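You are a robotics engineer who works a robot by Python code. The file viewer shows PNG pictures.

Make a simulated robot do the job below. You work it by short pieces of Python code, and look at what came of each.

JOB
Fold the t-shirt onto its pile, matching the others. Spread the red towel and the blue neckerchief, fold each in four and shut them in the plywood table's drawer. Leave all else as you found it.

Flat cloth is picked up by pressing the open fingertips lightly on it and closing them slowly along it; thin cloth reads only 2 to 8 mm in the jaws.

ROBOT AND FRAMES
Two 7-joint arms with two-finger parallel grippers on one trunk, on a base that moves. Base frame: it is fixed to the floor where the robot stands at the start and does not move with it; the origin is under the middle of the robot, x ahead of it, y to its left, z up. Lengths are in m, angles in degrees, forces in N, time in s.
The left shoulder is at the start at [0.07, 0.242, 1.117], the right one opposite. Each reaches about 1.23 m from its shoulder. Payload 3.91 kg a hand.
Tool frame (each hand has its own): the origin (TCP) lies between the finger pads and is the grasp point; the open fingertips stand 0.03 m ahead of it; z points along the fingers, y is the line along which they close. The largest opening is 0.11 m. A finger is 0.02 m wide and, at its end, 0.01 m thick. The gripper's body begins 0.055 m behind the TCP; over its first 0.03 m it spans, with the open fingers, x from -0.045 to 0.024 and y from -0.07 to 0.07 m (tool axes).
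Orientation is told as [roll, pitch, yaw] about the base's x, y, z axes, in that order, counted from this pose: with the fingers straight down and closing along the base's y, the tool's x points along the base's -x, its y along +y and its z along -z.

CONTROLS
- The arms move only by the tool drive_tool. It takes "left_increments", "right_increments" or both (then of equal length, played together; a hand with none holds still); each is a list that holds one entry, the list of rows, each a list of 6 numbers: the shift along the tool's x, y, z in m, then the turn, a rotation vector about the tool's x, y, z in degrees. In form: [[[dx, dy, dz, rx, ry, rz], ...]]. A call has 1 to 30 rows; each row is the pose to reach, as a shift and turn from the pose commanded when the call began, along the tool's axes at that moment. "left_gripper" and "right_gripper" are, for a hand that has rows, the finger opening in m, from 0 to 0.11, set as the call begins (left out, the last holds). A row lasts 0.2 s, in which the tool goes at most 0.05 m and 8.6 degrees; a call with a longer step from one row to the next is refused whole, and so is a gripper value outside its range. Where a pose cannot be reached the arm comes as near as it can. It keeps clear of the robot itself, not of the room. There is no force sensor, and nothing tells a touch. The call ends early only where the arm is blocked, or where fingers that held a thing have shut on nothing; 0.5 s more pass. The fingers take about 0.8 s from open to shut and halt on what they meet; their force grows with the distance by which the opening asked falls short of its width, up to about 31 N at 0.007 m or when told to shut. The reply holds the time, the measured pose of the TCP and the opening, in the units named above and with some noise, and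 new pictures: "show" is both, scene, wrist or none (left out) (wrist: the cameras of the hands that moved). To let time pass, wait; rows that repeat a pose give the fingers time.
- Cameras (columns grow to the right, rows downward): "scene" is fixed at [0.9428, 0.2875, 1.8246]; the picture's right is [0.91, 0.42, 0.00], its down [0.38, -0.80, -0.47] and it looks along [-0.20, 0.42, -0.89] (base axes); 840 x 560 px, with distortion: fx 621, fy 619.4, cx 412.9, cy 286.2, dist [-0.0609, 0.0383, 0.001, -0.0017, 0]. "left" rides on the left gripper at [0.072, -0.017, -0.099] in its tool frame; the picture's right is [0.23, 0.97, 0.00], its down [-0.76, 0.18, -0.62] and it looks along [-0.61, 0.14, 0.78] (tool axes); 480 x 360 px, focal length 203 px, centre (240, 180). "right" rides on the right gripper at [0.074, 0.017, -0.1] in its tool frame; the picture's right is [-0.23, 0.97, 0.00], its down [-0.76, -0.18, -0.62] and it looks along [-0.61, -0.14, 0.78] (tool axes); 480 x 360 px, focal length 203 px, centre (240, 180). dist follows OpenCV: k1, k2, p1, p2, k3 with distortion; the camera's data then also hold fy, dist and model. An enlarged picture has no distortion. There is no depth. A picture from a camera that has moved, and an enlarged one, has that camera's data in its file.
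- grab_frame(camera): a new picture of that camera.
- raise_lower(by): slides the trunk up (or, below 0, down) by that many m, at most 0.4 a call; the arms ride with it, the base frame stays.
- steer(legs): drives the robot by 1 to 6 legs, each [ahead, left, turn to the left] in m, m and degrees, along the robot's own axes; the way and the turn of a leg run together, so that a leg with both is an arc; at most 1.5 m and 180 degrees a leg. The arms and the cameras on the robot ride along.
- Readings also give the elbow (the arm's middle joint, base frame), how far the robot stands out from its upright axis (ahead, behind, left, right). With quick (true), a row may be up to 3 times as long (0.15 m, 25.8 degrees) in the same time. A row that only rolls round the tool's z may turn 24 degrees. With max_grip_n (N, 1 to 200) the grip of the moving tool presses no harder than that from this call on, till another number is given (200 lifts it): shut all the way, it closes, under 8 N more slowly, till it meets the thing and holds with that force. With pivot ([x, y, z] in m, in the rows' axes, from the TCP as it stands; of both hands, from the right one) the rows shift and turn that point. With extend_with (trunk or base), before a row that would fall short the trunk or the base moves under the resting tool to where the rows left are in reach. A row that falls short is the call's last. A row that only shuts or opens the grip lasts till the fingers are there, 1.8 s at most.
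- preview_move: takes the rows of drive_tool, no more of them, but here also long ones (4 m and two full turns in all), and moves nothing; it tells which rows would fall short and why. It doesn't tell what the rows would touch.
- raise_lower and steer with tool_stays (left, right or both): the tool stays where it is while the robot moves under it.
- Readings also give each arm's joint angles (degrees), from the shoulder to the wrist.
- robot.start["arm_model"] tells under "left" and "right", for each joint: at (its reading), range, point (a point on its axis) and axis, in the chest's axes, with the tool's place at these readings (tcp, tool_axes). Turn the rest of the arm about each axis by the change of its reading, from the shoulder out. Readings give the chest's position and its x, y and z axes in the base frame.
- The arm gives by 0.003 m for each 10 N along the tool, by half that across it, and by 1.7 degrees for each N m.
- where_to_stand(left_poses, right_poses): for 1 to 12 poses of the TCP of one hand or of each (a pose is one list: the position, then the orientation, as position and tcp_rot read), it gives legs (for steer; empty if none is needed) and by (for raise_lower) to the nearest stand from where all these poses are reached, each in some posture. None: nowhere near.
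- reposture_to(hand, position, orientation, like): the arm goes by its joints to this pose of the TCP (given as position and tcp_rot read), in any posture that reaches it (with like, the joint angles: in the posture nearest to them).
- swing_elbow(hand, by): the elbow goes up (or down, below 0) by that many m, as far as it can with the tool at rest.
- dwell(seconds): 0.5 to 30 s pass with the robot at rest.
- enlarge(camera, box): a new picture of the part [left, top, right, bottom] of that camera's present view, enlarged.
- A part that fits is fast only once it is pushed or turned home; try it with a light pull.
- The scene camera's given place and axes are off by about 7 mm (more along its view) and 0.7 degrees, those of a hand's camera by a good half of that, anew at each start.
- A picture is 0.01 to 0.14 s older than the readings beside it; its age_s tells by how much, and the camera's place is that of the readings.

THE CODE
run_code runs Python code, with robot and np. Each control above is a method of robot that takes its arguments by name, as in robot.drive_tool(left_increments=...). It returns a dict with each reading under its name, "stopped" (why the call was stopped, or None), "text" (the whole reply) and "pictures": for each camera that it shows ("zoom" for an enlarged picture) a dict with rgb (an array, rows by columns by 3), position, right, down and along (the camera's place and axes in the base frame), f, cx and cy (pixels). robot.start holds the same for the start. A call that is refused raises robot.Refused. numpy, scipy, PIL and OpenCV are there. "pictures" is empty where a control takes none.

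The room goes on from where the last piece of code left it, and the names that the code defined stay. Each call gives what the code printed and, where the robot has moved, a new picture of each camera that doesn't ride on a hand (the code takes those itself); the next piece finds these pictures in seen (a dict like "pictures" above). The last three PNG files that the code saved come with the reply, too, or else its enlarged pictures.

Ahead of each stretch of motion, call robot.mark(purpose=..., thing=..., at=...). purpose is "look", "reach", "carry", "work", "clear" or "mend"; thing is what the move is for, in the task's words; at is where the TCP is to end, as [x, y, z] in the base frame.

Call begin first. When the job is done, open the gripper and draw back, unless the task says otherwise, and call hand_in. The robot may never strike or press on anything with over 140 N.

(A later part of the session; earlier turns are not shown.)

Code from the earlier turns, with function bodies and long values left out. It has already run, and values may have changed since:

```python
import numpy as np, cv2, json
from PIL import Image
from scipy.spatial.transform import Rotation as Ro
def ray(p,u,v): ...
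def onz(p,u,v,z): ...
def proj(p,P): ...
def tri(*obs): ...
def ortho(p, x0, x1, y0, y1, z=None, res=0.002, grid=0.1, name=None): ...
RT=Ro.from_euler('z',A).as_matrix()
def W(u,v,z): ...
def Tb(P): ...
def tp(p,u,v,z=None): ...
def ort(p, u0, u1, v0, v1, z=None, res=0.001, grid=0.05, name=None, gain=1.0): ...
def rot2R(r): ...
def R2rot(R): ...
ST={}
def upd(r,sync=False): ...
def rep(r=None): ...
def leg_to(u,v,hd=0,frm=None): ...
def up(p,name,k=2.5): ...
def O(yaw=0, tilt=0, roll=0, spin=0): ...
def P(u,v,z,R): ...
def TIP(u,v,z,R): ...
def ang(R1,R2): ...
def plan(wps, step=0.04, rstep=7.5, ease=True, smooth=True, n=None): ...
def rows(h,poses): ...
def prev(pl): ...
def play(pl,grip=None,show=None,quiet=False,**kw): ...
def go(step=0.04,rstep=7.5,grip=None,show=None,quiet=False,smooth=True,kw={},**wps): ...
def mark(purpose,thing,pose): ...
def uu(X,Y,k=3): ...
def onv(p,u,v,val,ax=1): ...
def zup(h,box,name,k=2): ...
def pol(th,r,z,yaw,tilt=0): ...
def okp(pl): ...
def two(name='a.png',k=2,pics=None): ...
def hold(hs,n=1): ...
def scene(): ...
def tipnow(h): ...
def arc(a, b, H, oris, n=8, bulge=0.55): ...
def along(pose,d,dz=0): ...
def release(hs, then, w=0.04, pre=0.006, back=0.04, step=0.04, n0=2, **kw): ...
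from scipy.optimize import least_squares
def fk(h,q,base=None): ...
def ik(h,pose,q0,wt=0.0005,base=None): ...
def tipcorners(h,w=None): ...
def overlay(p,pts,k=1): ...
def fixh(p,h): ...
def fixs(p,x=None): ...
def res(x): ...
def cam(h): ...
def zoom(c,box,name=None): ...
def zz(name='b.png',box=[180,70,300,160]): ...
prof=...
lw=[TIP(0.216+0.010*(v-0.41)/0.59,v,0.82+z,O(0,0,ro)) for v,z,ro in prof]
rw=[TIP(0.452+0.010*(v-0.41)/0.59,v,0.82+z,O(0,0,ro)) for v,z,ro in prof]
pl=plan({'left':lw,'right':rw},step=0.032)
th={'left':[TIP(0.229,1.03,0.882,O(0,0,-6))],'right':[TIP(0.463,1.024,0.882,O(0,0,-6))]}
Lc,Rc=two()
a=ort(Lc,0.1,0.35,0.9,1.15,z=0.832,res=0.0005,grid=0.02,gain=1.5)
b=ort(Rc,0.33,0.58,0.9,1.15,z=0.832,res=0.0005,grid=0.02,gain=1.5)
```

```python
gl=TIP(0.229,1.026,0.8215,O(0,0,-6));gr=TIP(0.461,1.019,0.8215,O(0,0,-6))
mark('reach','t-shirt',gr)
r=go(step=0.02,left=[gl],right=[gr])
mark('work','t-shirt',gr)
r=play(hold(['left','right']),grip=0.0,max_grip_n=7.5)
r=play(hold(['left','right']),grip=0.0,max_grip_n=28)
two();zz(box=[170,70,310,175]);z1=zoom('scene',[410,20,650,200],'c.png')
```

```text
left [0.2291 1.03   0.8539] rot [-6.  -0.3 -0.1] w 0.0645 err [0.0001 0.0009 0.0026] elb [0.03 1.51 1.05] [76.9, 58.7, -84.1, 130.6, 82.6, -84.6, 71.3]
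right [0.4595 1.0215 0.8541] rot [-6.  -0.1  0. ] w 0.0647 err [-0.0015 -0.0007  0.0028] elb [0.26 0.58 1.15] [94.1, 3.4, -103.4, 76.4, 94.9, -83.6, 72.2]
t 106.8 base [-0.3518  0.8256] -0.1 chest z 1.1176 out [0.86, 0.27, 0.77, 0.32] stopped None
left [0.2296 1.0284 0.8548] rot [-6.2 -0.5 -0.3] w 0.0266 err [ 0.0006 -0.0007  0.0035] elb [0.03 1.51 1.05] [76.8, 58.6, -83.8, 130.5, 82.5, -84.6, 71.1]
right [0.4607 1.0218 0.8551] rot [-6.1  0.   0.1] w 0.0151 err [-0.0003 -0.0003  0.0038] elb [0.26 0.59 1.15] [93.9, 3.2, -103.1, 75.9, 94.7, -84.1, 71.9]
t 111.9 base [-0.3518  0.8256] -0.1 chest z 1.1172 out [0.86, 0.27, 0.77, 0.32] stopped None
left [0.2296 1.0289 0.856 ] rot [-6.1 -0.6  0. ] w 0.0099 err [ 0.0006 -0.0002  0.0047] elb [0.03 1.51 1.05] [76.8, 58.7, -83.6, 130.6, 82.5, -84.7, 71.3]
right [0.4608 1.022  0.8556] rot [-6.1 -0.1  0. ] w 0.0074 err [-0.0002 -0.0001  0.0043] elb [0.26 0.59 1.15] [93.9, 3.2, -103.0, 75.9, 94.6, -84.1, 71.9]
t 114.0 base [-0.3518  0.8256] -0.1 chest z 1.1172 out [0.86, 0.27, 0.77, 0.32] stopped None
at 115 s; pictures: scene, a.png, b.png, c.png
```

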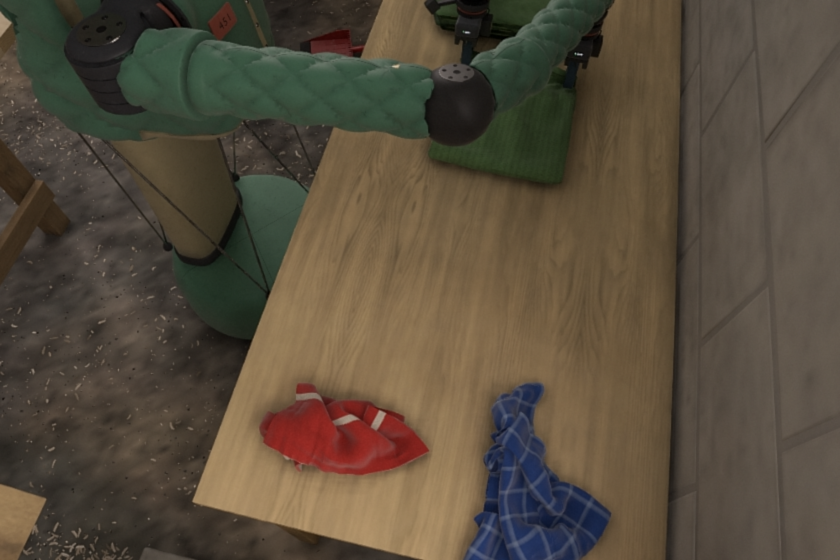

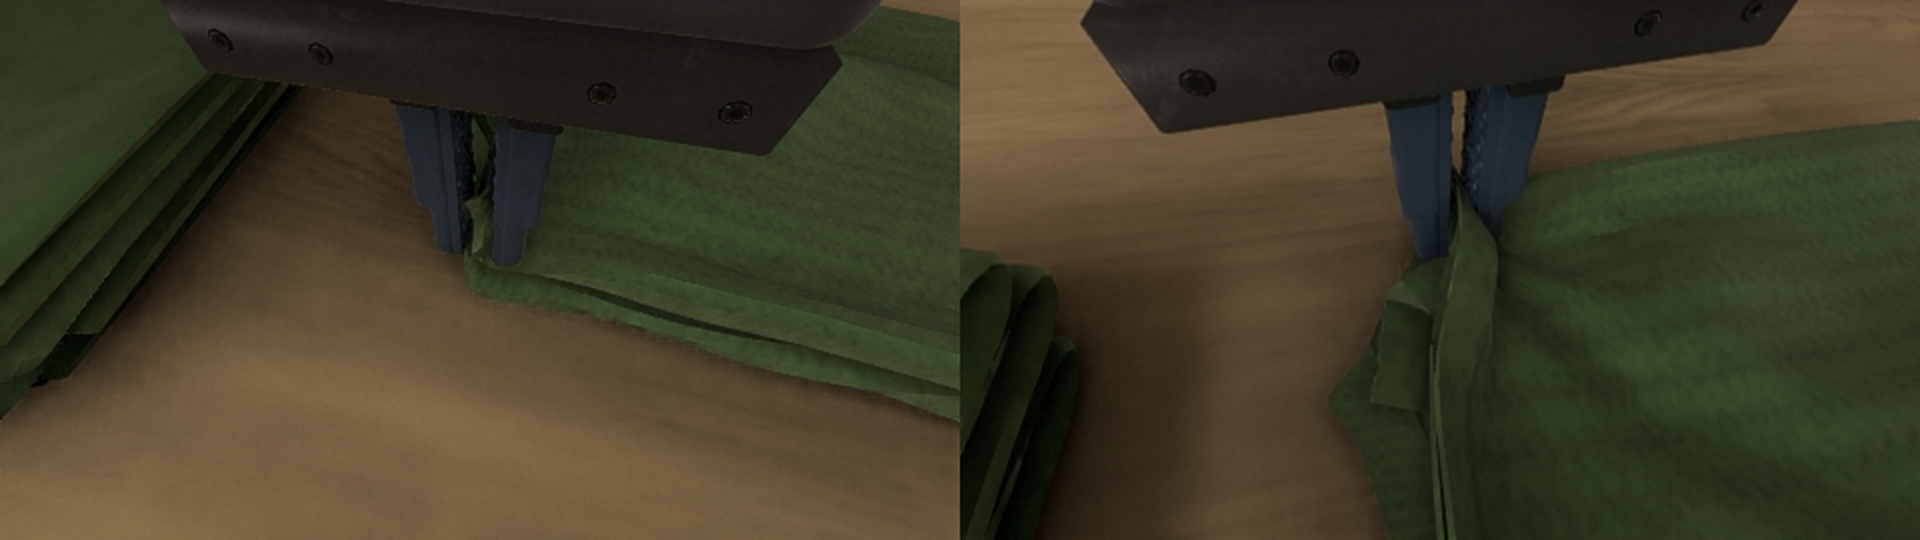

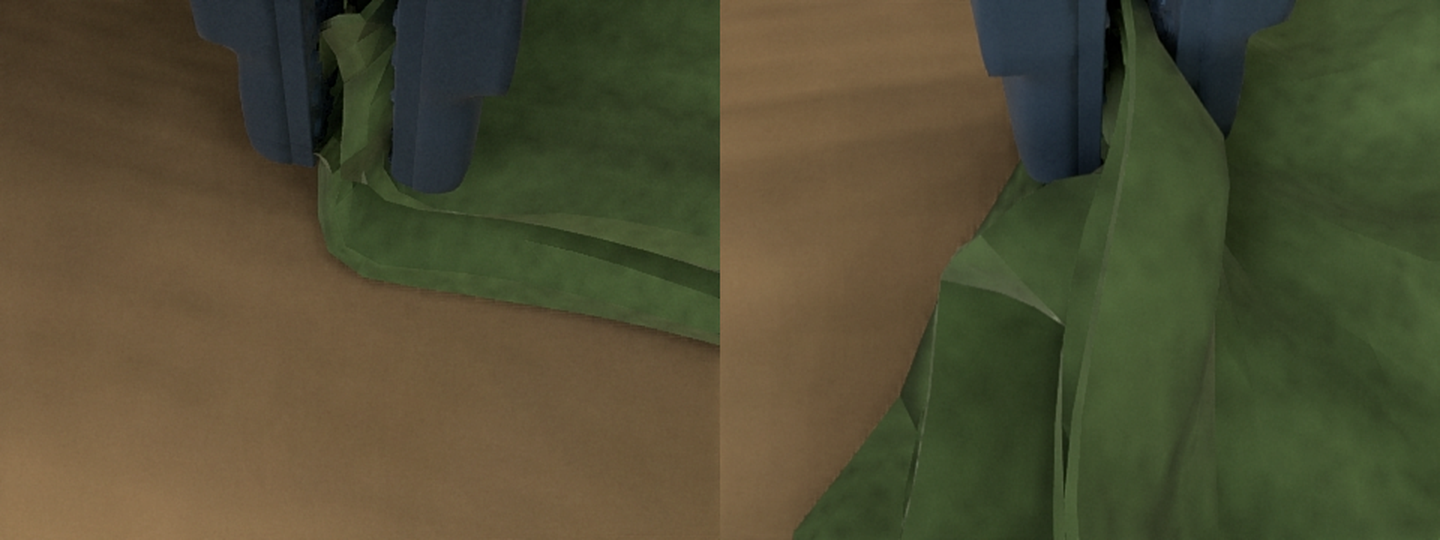

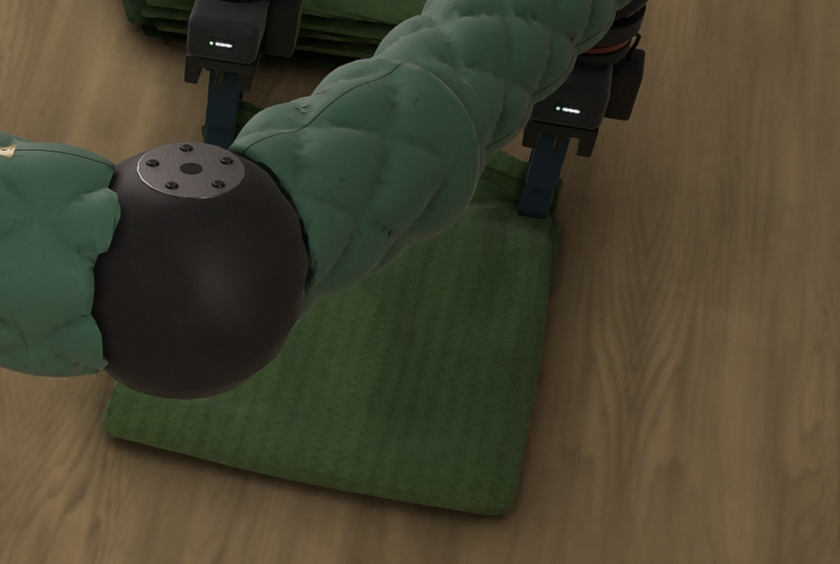

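```python
mark('carry','t-shirt',TIP(0.461,1.0,0.875,O(0,0,-6)))
r=go(step=0.025,left=[TIP(0.229,1.007,0.872,O(0,0,-6))],right=[TIP(0.461,1.0,0.872,O(0,0,-6))])
two();zz(box=[150,40,330,175]);z1=zoom('scene',[490,20,650,140],'c.png')
```

```text
left [0.2292 1.0111 0.9005] rot [-5.8 -0.1  0.1] w 0.0077 err [ 0.0002  0.001  -0.0013] elb [0.05 1.5  1.07] [80.4, 56.5, -81.8, 131.2, 87.0, -88.1, 74.2]
right [0.4604 1.0028 0.9026] rot [-6.  -0.1  0.1] w 0.0069 err [-0.0006 -0.0003  0.0008] elb [0.26 0.56 1.18] [97.2, 5.8, -101.9, 78.9, 96.8, -85.9, 72.0]
t 116.5 base [-0.3518  0.8256] -0.1 chest z 1.1164 out [0.86, 0.27, 0.76, 0.34] stopped None
at 117 s; pictures: scene, a.png, b.png, c.png
```

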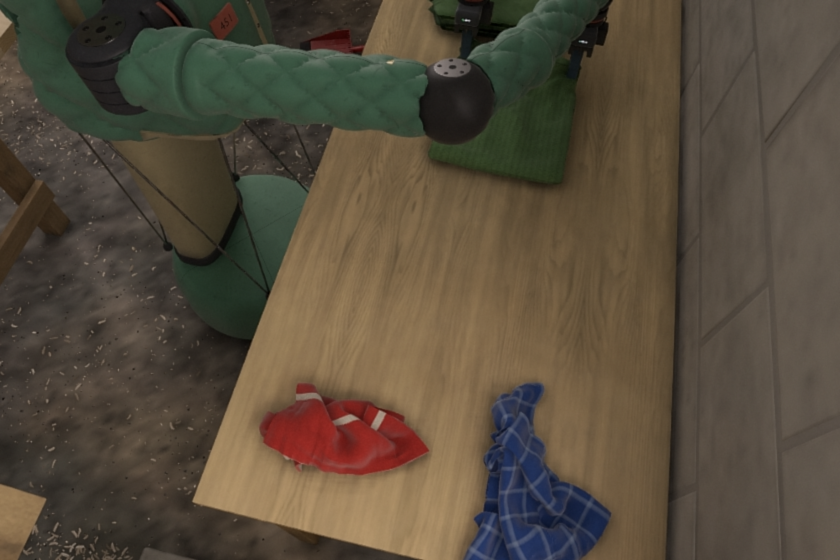

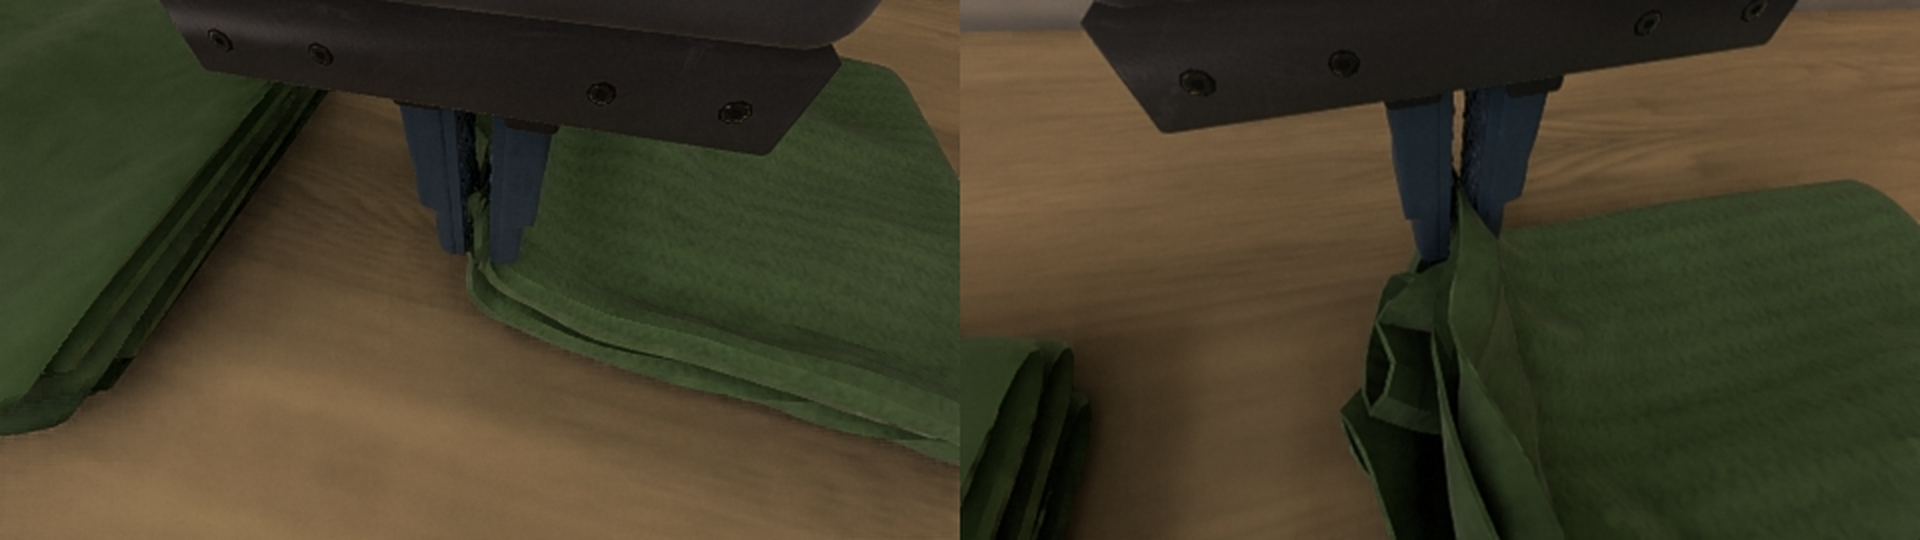

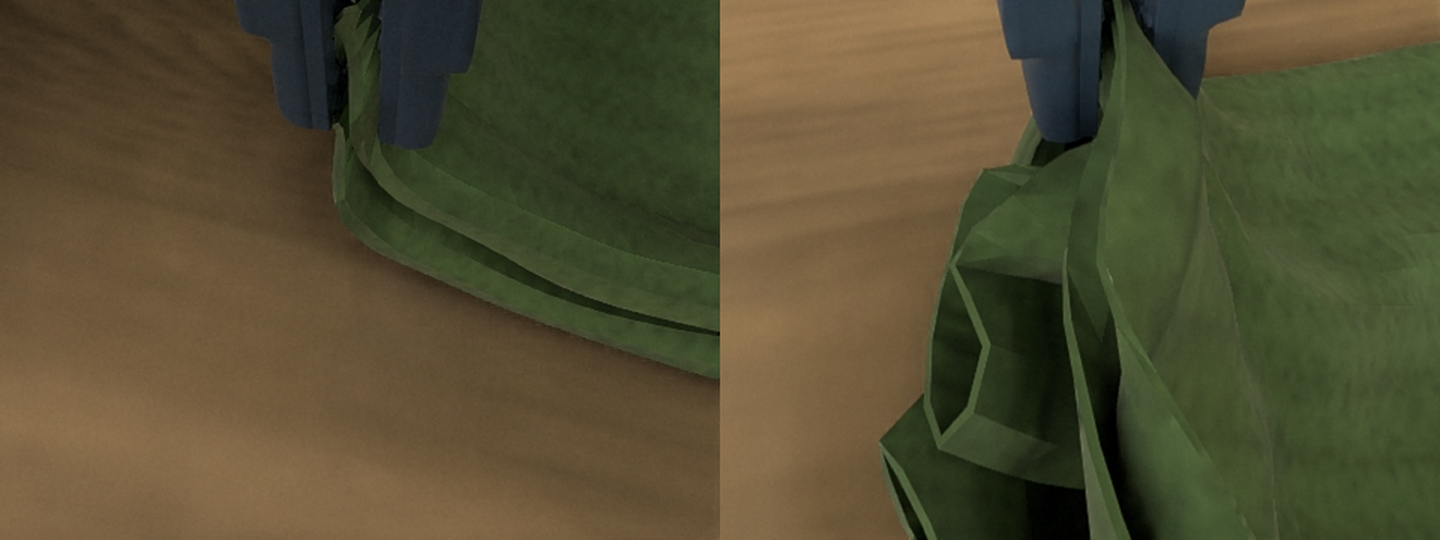

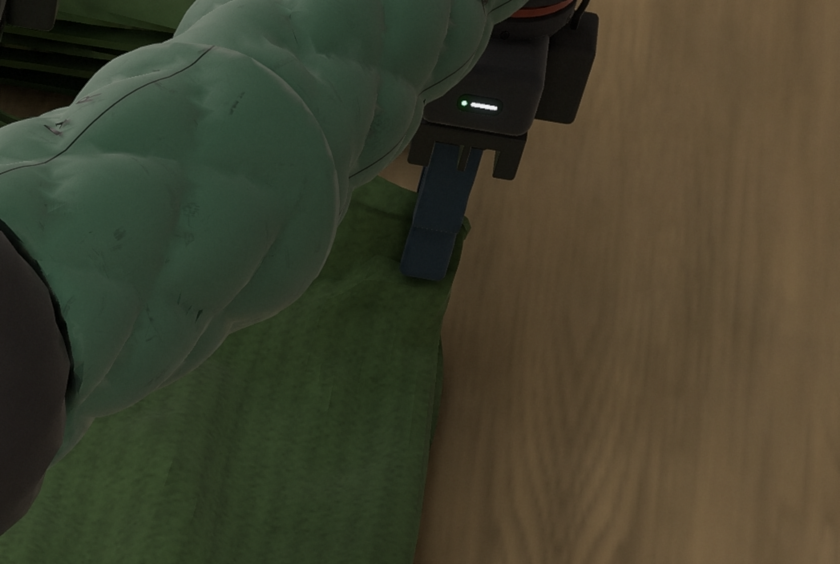

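```python
Rc=cam('right')
def show_pts(p,pts,name,k=3):
    im=overlay(p,np.array([W(*q) for q in pts]),k);Image.fromarray(np.rot90(im,2)).save(name)
show_pts(Rc,[(0.48,1.05,0.825),(0.46,1.058,0.825),(0.41,1.088,0.825),(0.48,1.0,0.825),(0.48,0.95,0.825),(0.48,0.9,0.825)],'a.png')
print(Tb(Rc['position']))
```

```text
[0.3865 1.032  0.9986]
at 117 s; pictures: a.png
```

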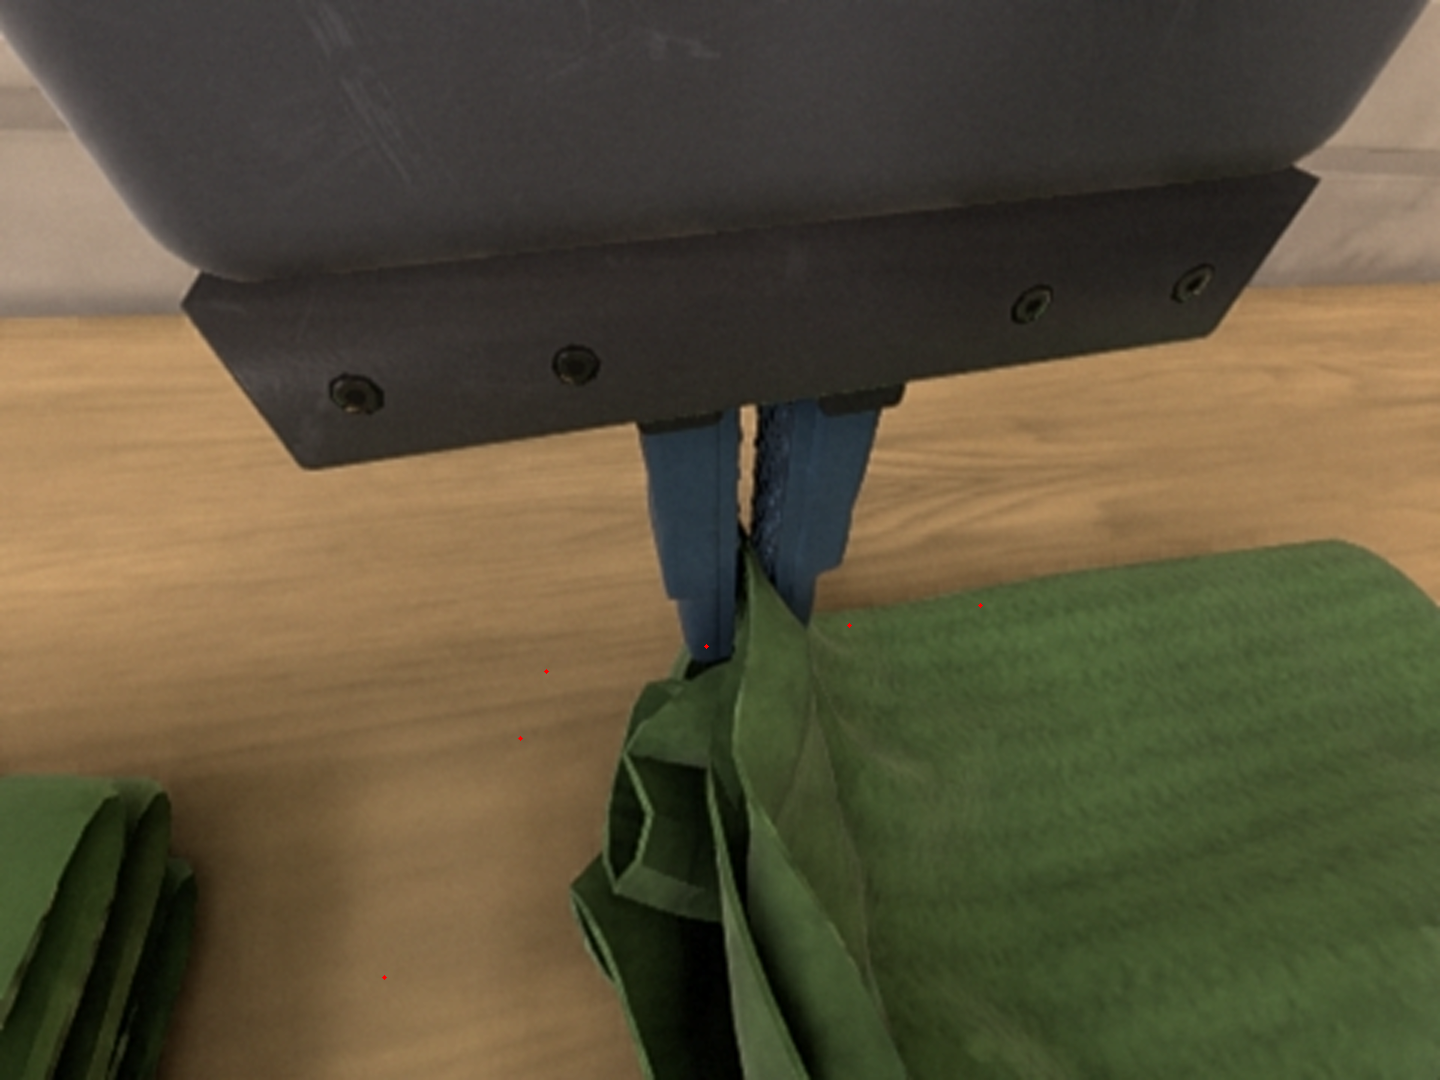

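```python
def pair(mu,mv,z,psi,roll,half=0.116):
    d=half*np.array([np.cos(np.radians(psi)),np.sin(np.radians(psi))])
    return TIP(mu-d[0],mv-d[1],z,O(psi,0,roll)),TIP(mu+d[0],mv+d[1],z,O(psi,0,roll))
ws=[pair(0.345,0.95,0.97,-1,-4),pair(0.345,0.92,1.09,-5,0),pair(0.35,0.98,1.185,-28,4),pair(0.39,1.12,1.215,-62,10),pair(0.445,1.245,1.21,-87,16),pair(0.452,1.262,1.205,-90,18)]
lw=[w[0] for w in ws];rw=[w[1] for w in ws]
pl=plan({'left':lw,'right':rw},step=0.035)
prof=[(0.44,1.16,20),(0.40,1.105,24),(0.33,1.04,30),(0.25,0.97,38),(0.19,0.92,44),(0.168,0.895,46)]
ws2=[pair(u,1.262,z,-90,ro) for u,z,ro in prof]
pl_all=plan({'left':lw+[w[0] for w in ws2],'right':rw+[w[1] for w in ws2]},step=0.035)
prev(pl_all);
```

```text
PREVIEW 36 rows: right hand would fall short: row 24, 25, 26, 27, 28, 29, 30 (row 24: joint 6, 7 at its end (1 is at the shoulder); short by 0.01 m and 1.0 degrees; the last pose is in reach with the trunk moved by -0.05 m; with extend_with the robot looks for a place from which the rows are in reach)
at 117 s; pictures: scene
```

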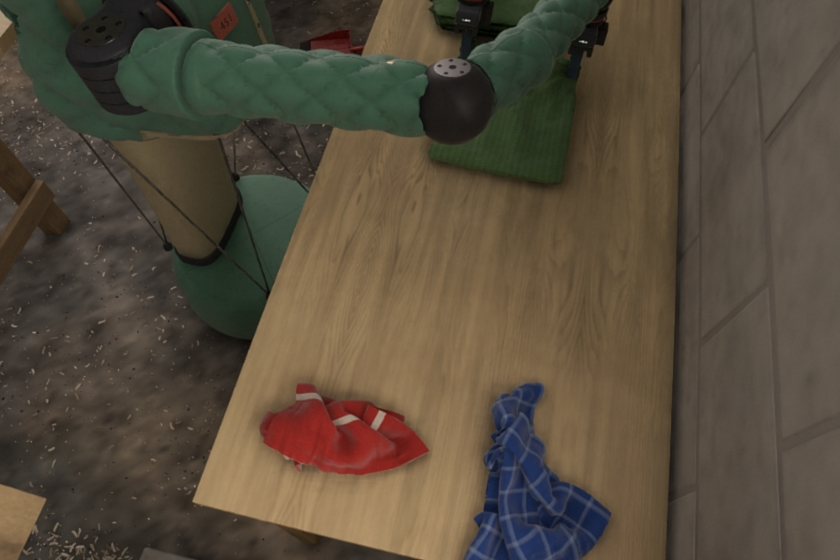

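```python
def base_at(u,v,hd=0,z=1.117):
    return (RT@Ro.from_euler('z',hd,degrees=True).as_matrix(), W(u+0.012,v+0.01,z-0.012))
def ik_free(h,pose,q0,base,elbz=None):
    def f(q):
        p,R,pts=fk(h,q,base);e=[] if elbz is None else [(pts[3][2]-elbz)*2]
        return np.r_[(p-pose[0])*10,Ro.from_matrix(Ro.from_matrix(R).as_matrix().T@pose[1]).as_rotvec()*2,e,0.0002*(q-q0)/10]
    x=least_squares(f,q0);return x.x,np.linalg.norm(x.fun[:6])
qr=np.array(ST['right_joint angles']);ql=np.array(ST['left_joint angles'])
for st in [(-0.35,0.825,0,1.117),(-0.48,1.1,0,1.117),(-0.5,1.2,0,1.117),(-0.5,1.2,-15,1.117),(-0.5,1.2,-15,1.3),(-0.48,1.25,-20,1.3)]:
    B=base_at(*st);print(st)
    for ps in [pair(0.452,1.262,1.205,-90,18),pair(0.168,1.262,0.895,-90,40)]:
        for dz in (0.03,0.2):
            a,e=ik_free('right',ps[1],qr+np.array([0,0,0,20,0,0,80]),B,st[3]+dz);b,e2=ik_free('left',ps[0],ql+np.array([0,0,0,0,0,0,-90]),B,st[3]+dz)
            print('   ',dz,a.round(0),round(e,3),b.round(0),round(e2,3))
```

```text
(-0.35, 0.825, 0, 1.117)
    0.03 [  91.  -15.  -53.   63.   54. -117.  154.] 0.0 [  93.   63.  -61.   89.   83. -106.  -67.] 0.0
    0.2 [113.  -8. -88.  63.  94. -94. 160.] 0.0 [ 140.   62. -127.   89.  106.  -83.  -69.] 0.0
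    0.03 [  94.   -9.  -98.  112.   57. -101.  210.] 0.0 [ 76. 109. -87. 138.  61. -48. -48.] 0.0
    0.2 [ 115.  -14. -110.  112.   71.  -81.  220.] 0.0 [ 27. 117. -51. 138.  52. -29. -30.] 0.0
(-0.48, 1.1, 0, 1.117)
    0.03 [  92.    8.  -56.   68.   62. -112.  140.] 0.0 [  91.   36.  -58.   78.   72. -109.  -54.] 0.0
    0.2 [113.  14. -95.  68.  96. -89. 144.] 0.0 [ 118.   39. -103.   78.  100.  -85.  -52.] 0.0
    0.03 [  95.   25. -101.  128.   50.  -90.  195.] 0.0 [ 100.   68. -109.  138.   47.  -70.   -9.] 0.0
    0.2 [ 116.   18. -121.  128.   57.  -73.  208.] 0.0 [ 133.   55. -148.  138.   45.  -55.    7.] 0.0
(-0.5, 1.2, 0, 1.117)
    0.03 [  92.   16.  -57.   70.   64. -111.  135.] 0.0 [  91.   27.  -57.   74.   68. -110.  -50.] 0.0
    0.2 [114.  21. -98.  70.  98. -88. 139.] 0.0 [ 115.   31. -100.   74.   99.  -86.  -48.] 0.0
    0.03 [  96.   38. -103.  131.   48.  -85.  188.] 0.0 [  97.   54. -104.  135.   47.  -77.   -1.] 0.0
    0.2 [ 118.   29. -126.  131.   53.  -68.  202.] 0.0 [ 123.   44. -135.  135.   48.  -61.   15.] 0.0
(-0.5, 1.2, -15, 1.117)
    0.03 [  91.   -7.  -49.   55.   53. -110.  124.] 0.0 [  92.   48.  -59.   85.   74. -110.  -45.] 0.0
    0.2 [113.   0. -95.  55. 101. -86. 130.] 0.0 [ 125.   50. -110.   85.   98.  -87.  -43.] 0.0
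    0.03 [  95.   22. -101.  123.   49.  -80.  183.] 0.0 [ 104.   73. -113.  143.   45.  -79.    1.] 0.0
    0.2 [ 115.   14. -120.  123.   55.  -63.  197.] 0.0 [ 140.   59. -155.  143.   45.  -64.   17.] 0.0
(-0.5, 1.2, -15, 1.3)
    0.03 [ 93.   4. -82.  66.  77. -87. 136.] 0.0 [ 95.  56. -85.  93.  80. -88. -38.] 0.0
    0.2 [ 114.    0. -119.   66.  112.  -64.  134.] 0.0 [ 126.   50. -131.   93.   99.  -67.  -38.] 0.0
    0.03 [  96.   13. -124.  117.   36.  -66.  202.] 0.0 [ 102.   62. -139.  136.   22.  -68.   22.] 0.0
    0.2 [ 116.   -7. -145.  117.   36.  -48.  230.] 0.0 [ 122.   36. -169.  136.   17.  -58.   55.] 0.0
(-0.48, 1.25, -20, 1.3)
    0.03 [ 93.   3. -82.  67.  78. -87. 134.] 0.0 [ 95.  60. -85.  99.  80. -90. -32.] 0.0
    0.2 [ 114.   -1. -117.   67.  112.  -64.  132.] 0.0 [ 130.   53. -133.   99.   97.  -68.  -32.] 0.0
    0.03 [  96.   14. -125.  119.   34.  -64.  199.] 0.0 [ 102.   61. -141.  139.   22.  -74.   29.] 0.0
    0.2 [ 116.   -6. -145.  119.   32.  -47.  229.] 0.0 [ 121.   33. -170.  139.   19.  -63.   62.] 0.0
at 117 s; pictures: none, as the robot has not moved
```

```python
for st in [(-0.35,0.825,0,1.117),(-0.45,1.1,0,1.117),(-0.5,1.22,0,1.117),(-0.5,1.22,-20,1.117)]:
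    B=base_at(*st);print(st)
    for yaw,ro,ti in [(-90,15,0),(-90,30,0),(-70,30,0),(-55,30,0),(-55,30,15),(-45,30,20)]:
        a,e=ik_free('right',TIP(0.168,1.146,0.895,O(yaw,ti,ro)),qr+np.array([0,0,0,20,0,0,80]),B,st[3]+0.03)
        print('   ',yaw,ro,ti,a.round(0),round(e,3),(RT.T@O(yaw,ti,ro)[:,2]).round(2))
```

```text
(-0.35, 0.825, 0, 1.117)
    -90 15 0 [ 94.  -5. -94. 106.  80. -91. 201.] 0.0 [ 0.26  0.   -0.97]
    -90 30 0 [ 94.  -7. -96. 110.  66. -96. 207.] 0.0 [ 0.5   0.   -0.87]
    -70 30 0 [ 94.  -3. -96. 114.  62. -87. 189.] 0.0 [ 0.47  0.17 -0.87]
    -55 30 0 [ 94.  -0. -96. 116.  62. -79. 175.] 0.0 [ 0.41  0.29 -0.87]
    -55 30 15 [ 94.  -6. -97. 113.  61. -93. 171.] 0.0 [ 0.54  0.1  -0.84]
    -45 30 20 [ 94.  -5. -97. 115.  58. -91. 161.] 0.0 [ 0.56  0.14 -0.81]
(-0.45, 1.1, 0, 1.117)
    -90 15 0 [ 95.  27. -96. 122.  78. -87. 186.] 0.0 [ 0.26  0.   -0.97]
    -90 30 0 [ 95.  26. -98. 128.  61. -89. 193.] 0.0 [ 0.5   0.   -0.87]
    -70 30 0 [ 95.  31. -99. 129.  61. -78. 173.] 0.0 [ 0.47  0.17 -0.87]
    -55 30 0 [ 96.  34. -99. 129.  63. -69. 157.] 0.0 [ 0.41  0.29 -0.87]
    -55 30 15 [ 95.  28. -99. 130.  57. -84. 156.] 0.0 [ 0.54  0.1  -0.84]
    -45 30 20 [  95.   29. -100.  131.   54.  -81.  146.] 0.0 [ 0.56  0.14 -0.81]
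(-0.5, 1.22, 0, 1.117)
    -90 15 0 [ 96.  40. -97. 122.  78. -83. 173.] 0.0 [ 0.26  0.   -0.97]
    -90 30 0 [  96.   41. -100.  129.   60.  -83.  181.] 0.0 [ 0.5   0.   -0.87]
    -70 30 0 [  97.   45. -101.  129.   62.  -71.  160.] 0.0 [ 0.47  0.17 -0.87]
    -55 30 0 [  97.   48. -101.  128.   67.  -63.  142.] 0.0 [ 0.41  0.29 -0.87]
    -55 30 15 [  97.   43. -102.  130.   57.  -76.  144.] 0.0 [ 0.54  0.1  -0.84]
    -45 30 20 [  97.   44. -102.  131.   54.  -73.  134.] 0.0 [ 0.56  0.14 -0.81]
(-0.5, 1.22, -20, 1.117)
    -90 15 0 [ 94.  17. -95. 110.  79. -81. 165.] 0.0 [ 0.26  0.   -0.97]
    -90 30 0 [ 95.  18. -98. 117.  62. -78. 174.] 0.0 [ 0.5   0.   -0.87]
    -70 30 0 [ 95.  22. -98. 118.  65. -67. 152.] 0.0 [ 0.47  0.17 -0.87]
    -55 30 0 [ 95.  24. -98. 117.  72. -60. 134.] 0.0 [ 0.41  0.29 -0.87]
    -55 30 15 [ 95.  21. -99. 119.  59. -71. 137.] 0.0 [ 0.54  0.1  -0.84]
    -45 30 20 [  95.   22. -100.  120.   57.  -68.  127.] 0.0 [ 0.56  0.14 -0.81]
at 117 s; pictures: none, as the robot has not moved
```

```python
ws=[pair(0.345,0.95,0.97,-1,-4),pair(0.345,0.92,1.09,-6,0),pair(0.36,0.94,1.185,-30,4),pair(0.385,0.98,1.215,-60,9),pair(0.40,1.0,1.215,-80,12)]
pl=plan({'left':[w[0] for w in ws],'right':[w[1] for w in ws]},step=0.035,rstep=6)
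if okp(pl):
    mark('carry','t-shirt',ws[-1][1])
    r=play(pl)
    two();z1=zoom('scene',[380,0,680,200],'c.png')
```

```text
PREVIEW 21 rows: every row is in reach
left [0.3718 1.1129 1.2444] rot [ 12.3   0.2 -80.1] w 0.0076 err [-0.0019 -0.0003  0.0001] elb [0.03 1.48 1.28] [117.0, 53.7, -88.4, 106.9, 100.7, -102.1, -26.3]
right [0.4128 0.8844 1.2446] rot [ 12.1  -0.1 -79.7] w 0.0066 err [-0.0012 -0.0002  0.0003] elb [0.16 0.42 1.38] [121.5, 21.4, -96.4, 92.5, 108.4, -87.9, 150.1]
t 122.2 base [-0.3518  0.8256] -0.1 chest z 1.116 out [0.81, 0.27, 0.74, 0.48] stopped None
at 123 s; pictures: scene, a.png, c.png
```

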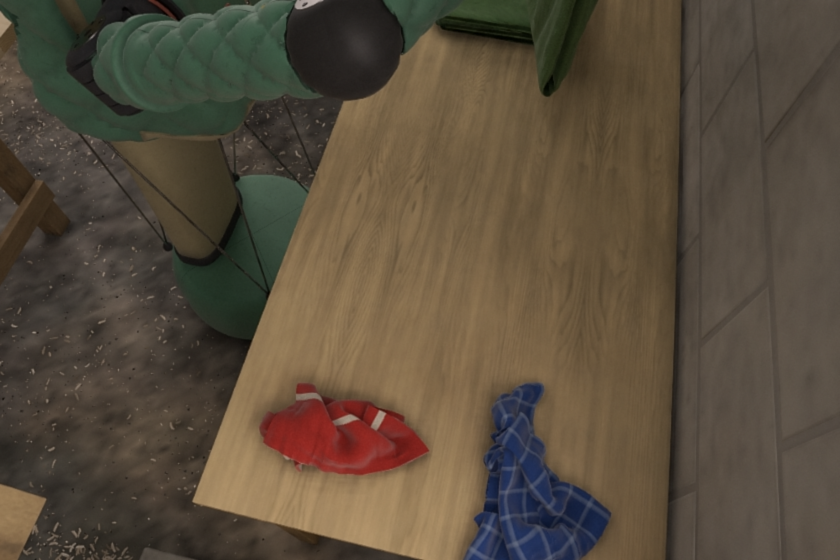

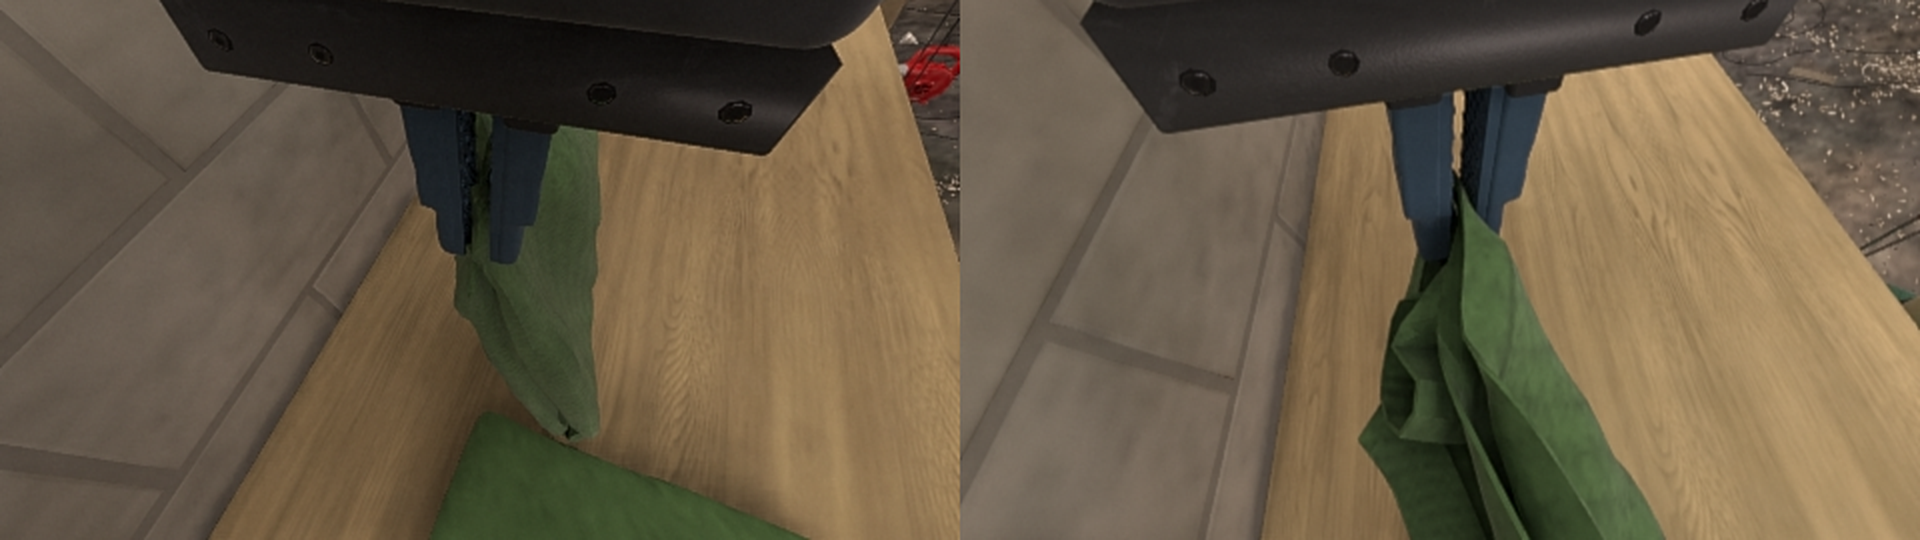

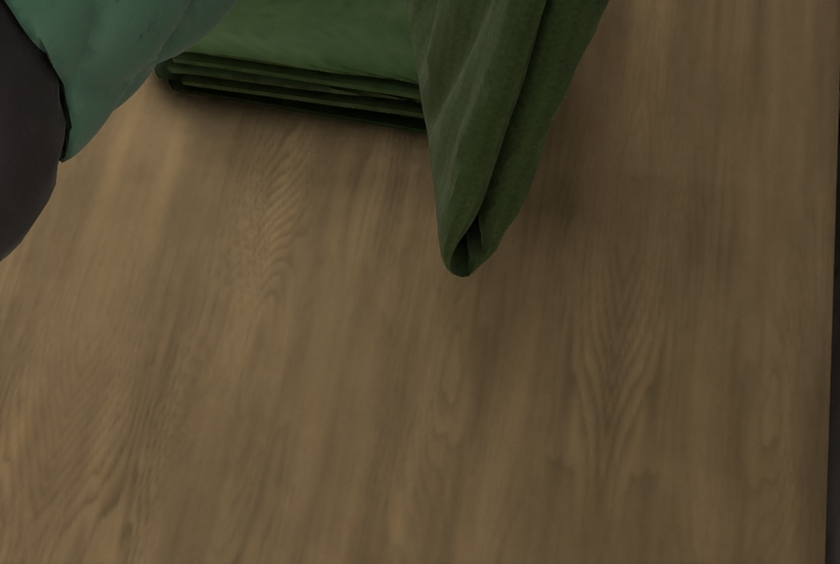

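```python
q=onv(z1,462,276,0.868);print(q, onv(z1,462,276,0.88),onv(z1,462,276,0.86))
if q[2]>0.88:
    l=leg_to(-0.48,1.18,-10);print(l)
    mark('carry','t-shirt',P(0.29,1.105,1.245,O()))
    r=robot.steer(legs=[l]);upd(r,True);rep()
    Lc,Rc=two();z1=zoom('scene',[380,0,680,200],'c.png')
```

```text
[0.4137 0.868  0.9276] [0.4144 0.88   0.9162] [0.4133 0.86   0.9352]
[-0.15911947276675786, 0.34217849182268795, -9.9]
left [0.2797 1.3331 1.2441] rot [ 12.2   0.4 -89.9] w 0.0076 err [0. 0. 0.] elb [0.01 1.75 1.28] [117.0, 53.5, -88.4, 106.9, 100.7, -102.1, -26.3]
right [0.2818 1.1012 1.244 ] rot [ 12.1   0.1 -89.5] w 0.0066 err [0. 0. 0.] elb [-0.04  0.68  1.38] [121.5, 21.6, -96.4, 92.5, 108.4, -87.9, 150.0]
t 125.5 base [-0.4797  1.1715] -9.6 chest z 1.116 out [0.81, 0.27, 0.74, 0.49] stopped None
at 127 s; pictures: scene, a.png, c.png
```

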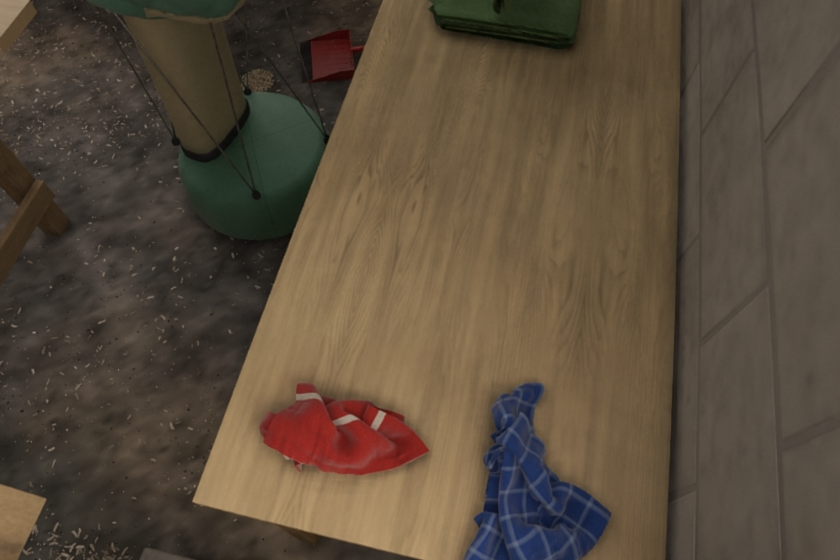

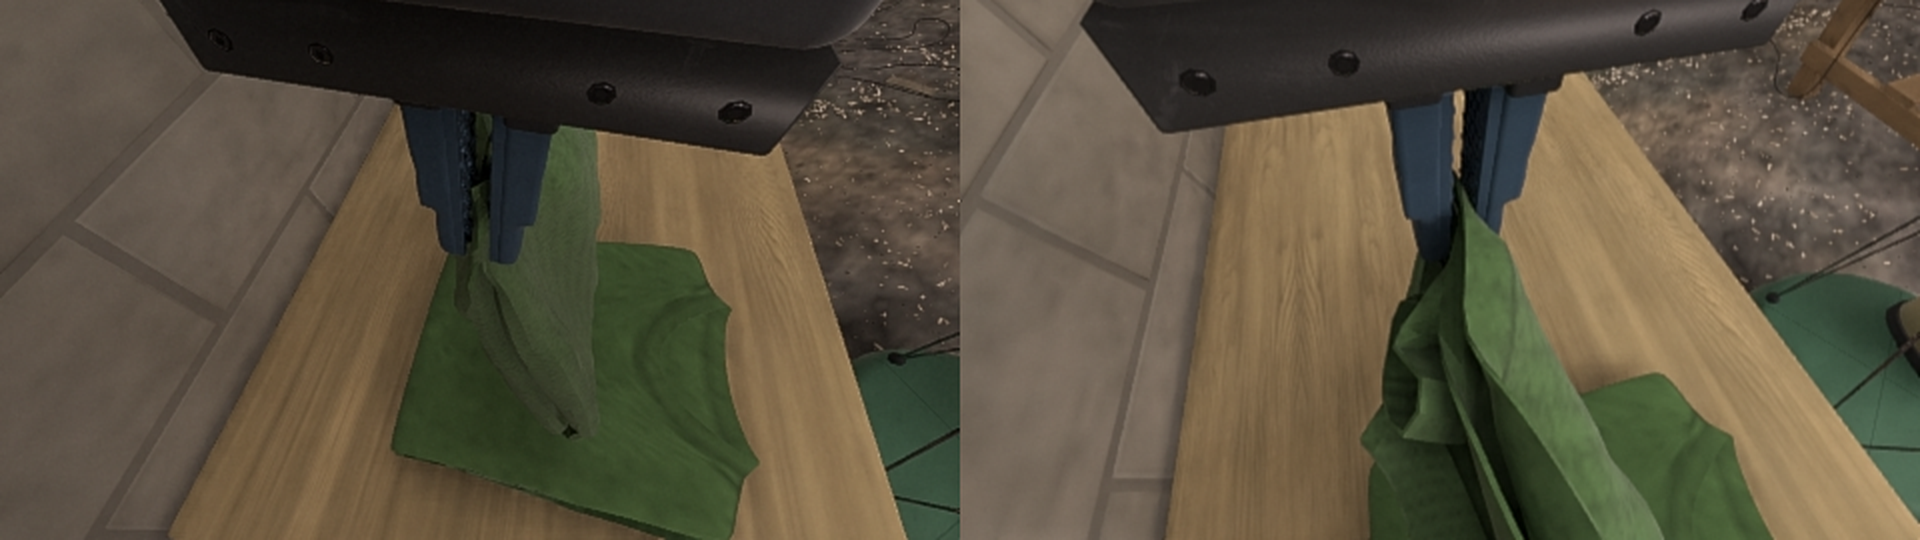

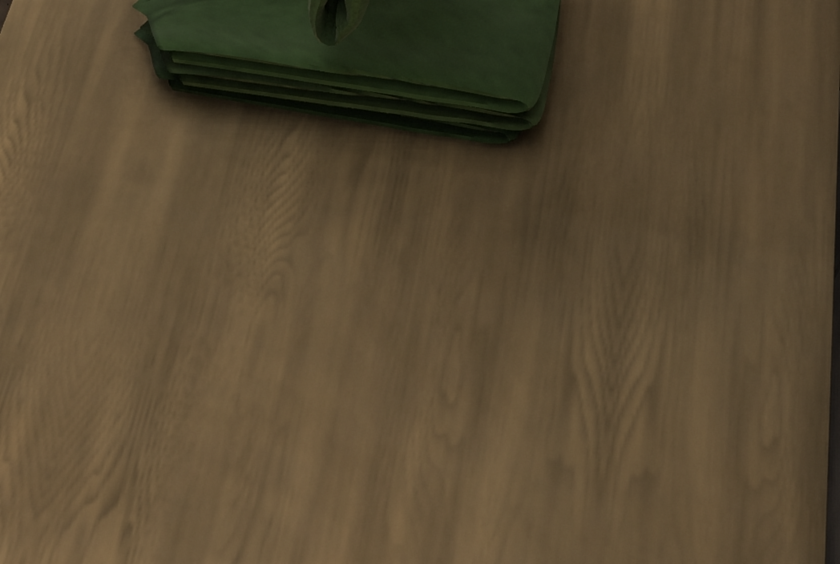

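```python
ort(Lc,0.0,0.6,1.05,1.5,z=0.863,res=0.0007,grid=0.05,name='a.png',gain=1.4);
print('bottom R',onv(z1,331,45,1.083),'bottom L',onv(Lc,*uu(580,440+180,2),1.352))
def pair2(mu,mv,z,roll,tw):
    return TIP(mu,mv+0.116,z,O(-90,0,roll)),TIP(mu,mv-0.116,z,O(-90+tw,tw*0.4,roll))
MV=1.262
prof=[(0.40,1.205,14,2),(0.458,1.185,18,5),(0.450,1.150,20,8),(0.405,1.10,24,12),(0.335,1.04,28,16),(0.255,0.975,32,20),(0.195,0.925,35,22),(0.172,0.898,36,22)]
ws=[pair2(u,MV-(0.015 if i==0 else 0),z,ro,tw) for i,(u,z,ro,tw) in enumerate(prof)]
pl=plan({'left':[w[0] for w in ws],'right':[w[1] for w in ws]},step=0.028)
prev(pl);
```

```text
bottom R [0.2827 1.083  0.9317] bottom L [0.2576 1.352  0.9059]
PREVIEW 23 rows: every row is in reach
at 127 s; pictures: scene, a.png
```

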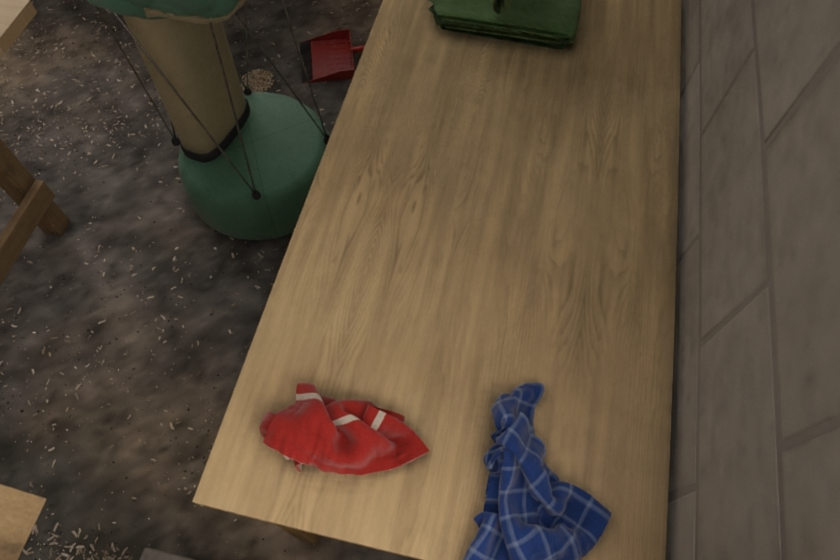

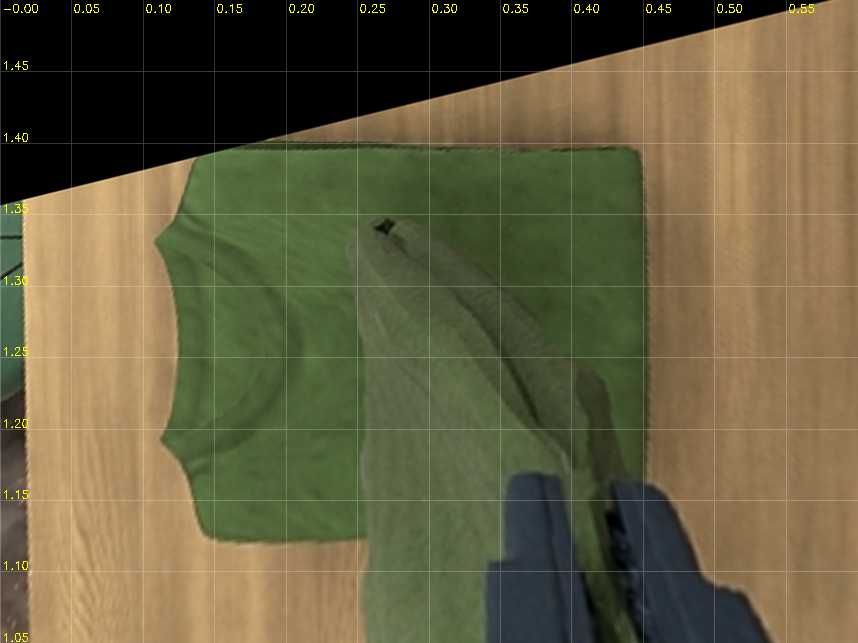

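```python
MV=1.260
prof=[(0.40,1.200,14,2),(0.462,1.175,17,5),(0.462,1.145,19,8),(0.405,1.105,24,12),(0.32,1.048,28,16),(0.245,0.98,32,20),(0.195,0.928,35,22),(0.176,0.900,36,22)]
ws=[pair2(u,MV-(0.012 if i==0 else 0),z,ro,tw) for i,(u,z,ro,tw) in enumerate(prof)]
pl=plan({'left':[w[0] for w in ws],'right':[w[1] for w in ws]},step=0.022)
if okp(pl):
    mark('carry','t-shirt',ws[-1][1])
    r=play(pl)
    Lc,Rc=two();z1=zoom('scene',[400,0,620,110],'c.png')
    ort(Lc,0.0,0.6,1.05,1.5,z=0.885,res=0.0007,grid=0.05,name='b.png',gain=1.4);
```

```text
PREVIEW 29 rows: every row is in reach
left [0.158  1.3781 0.9239] rot [ 36.   -0.3 -90. ] w 0.0076 err [-0.0004  0.0021 -0.0004] elb [-0.09  1.86  1.13] [95.5, 71.9, -101.2, 142.1, 49.9, -79.8, -5.1]
right [0.1573 1.1421 0.9242] rot [ 35.7  -8.9 -68.1] w 0.0064 err [-0.001   0.0012  0.0002] elb [0.   0.64 1.21] [102.1, 25.5, -106.3, 127.3, 53.5, -72.1, 166.8]
t 132.8 base [-0.4795  1.1712] -9.6 chest z 1.1159 out [0.66, 0.27, 0.83, 0.52] stopped None
at 134 s; pictures: scene, a.png, c.png, b.png
```

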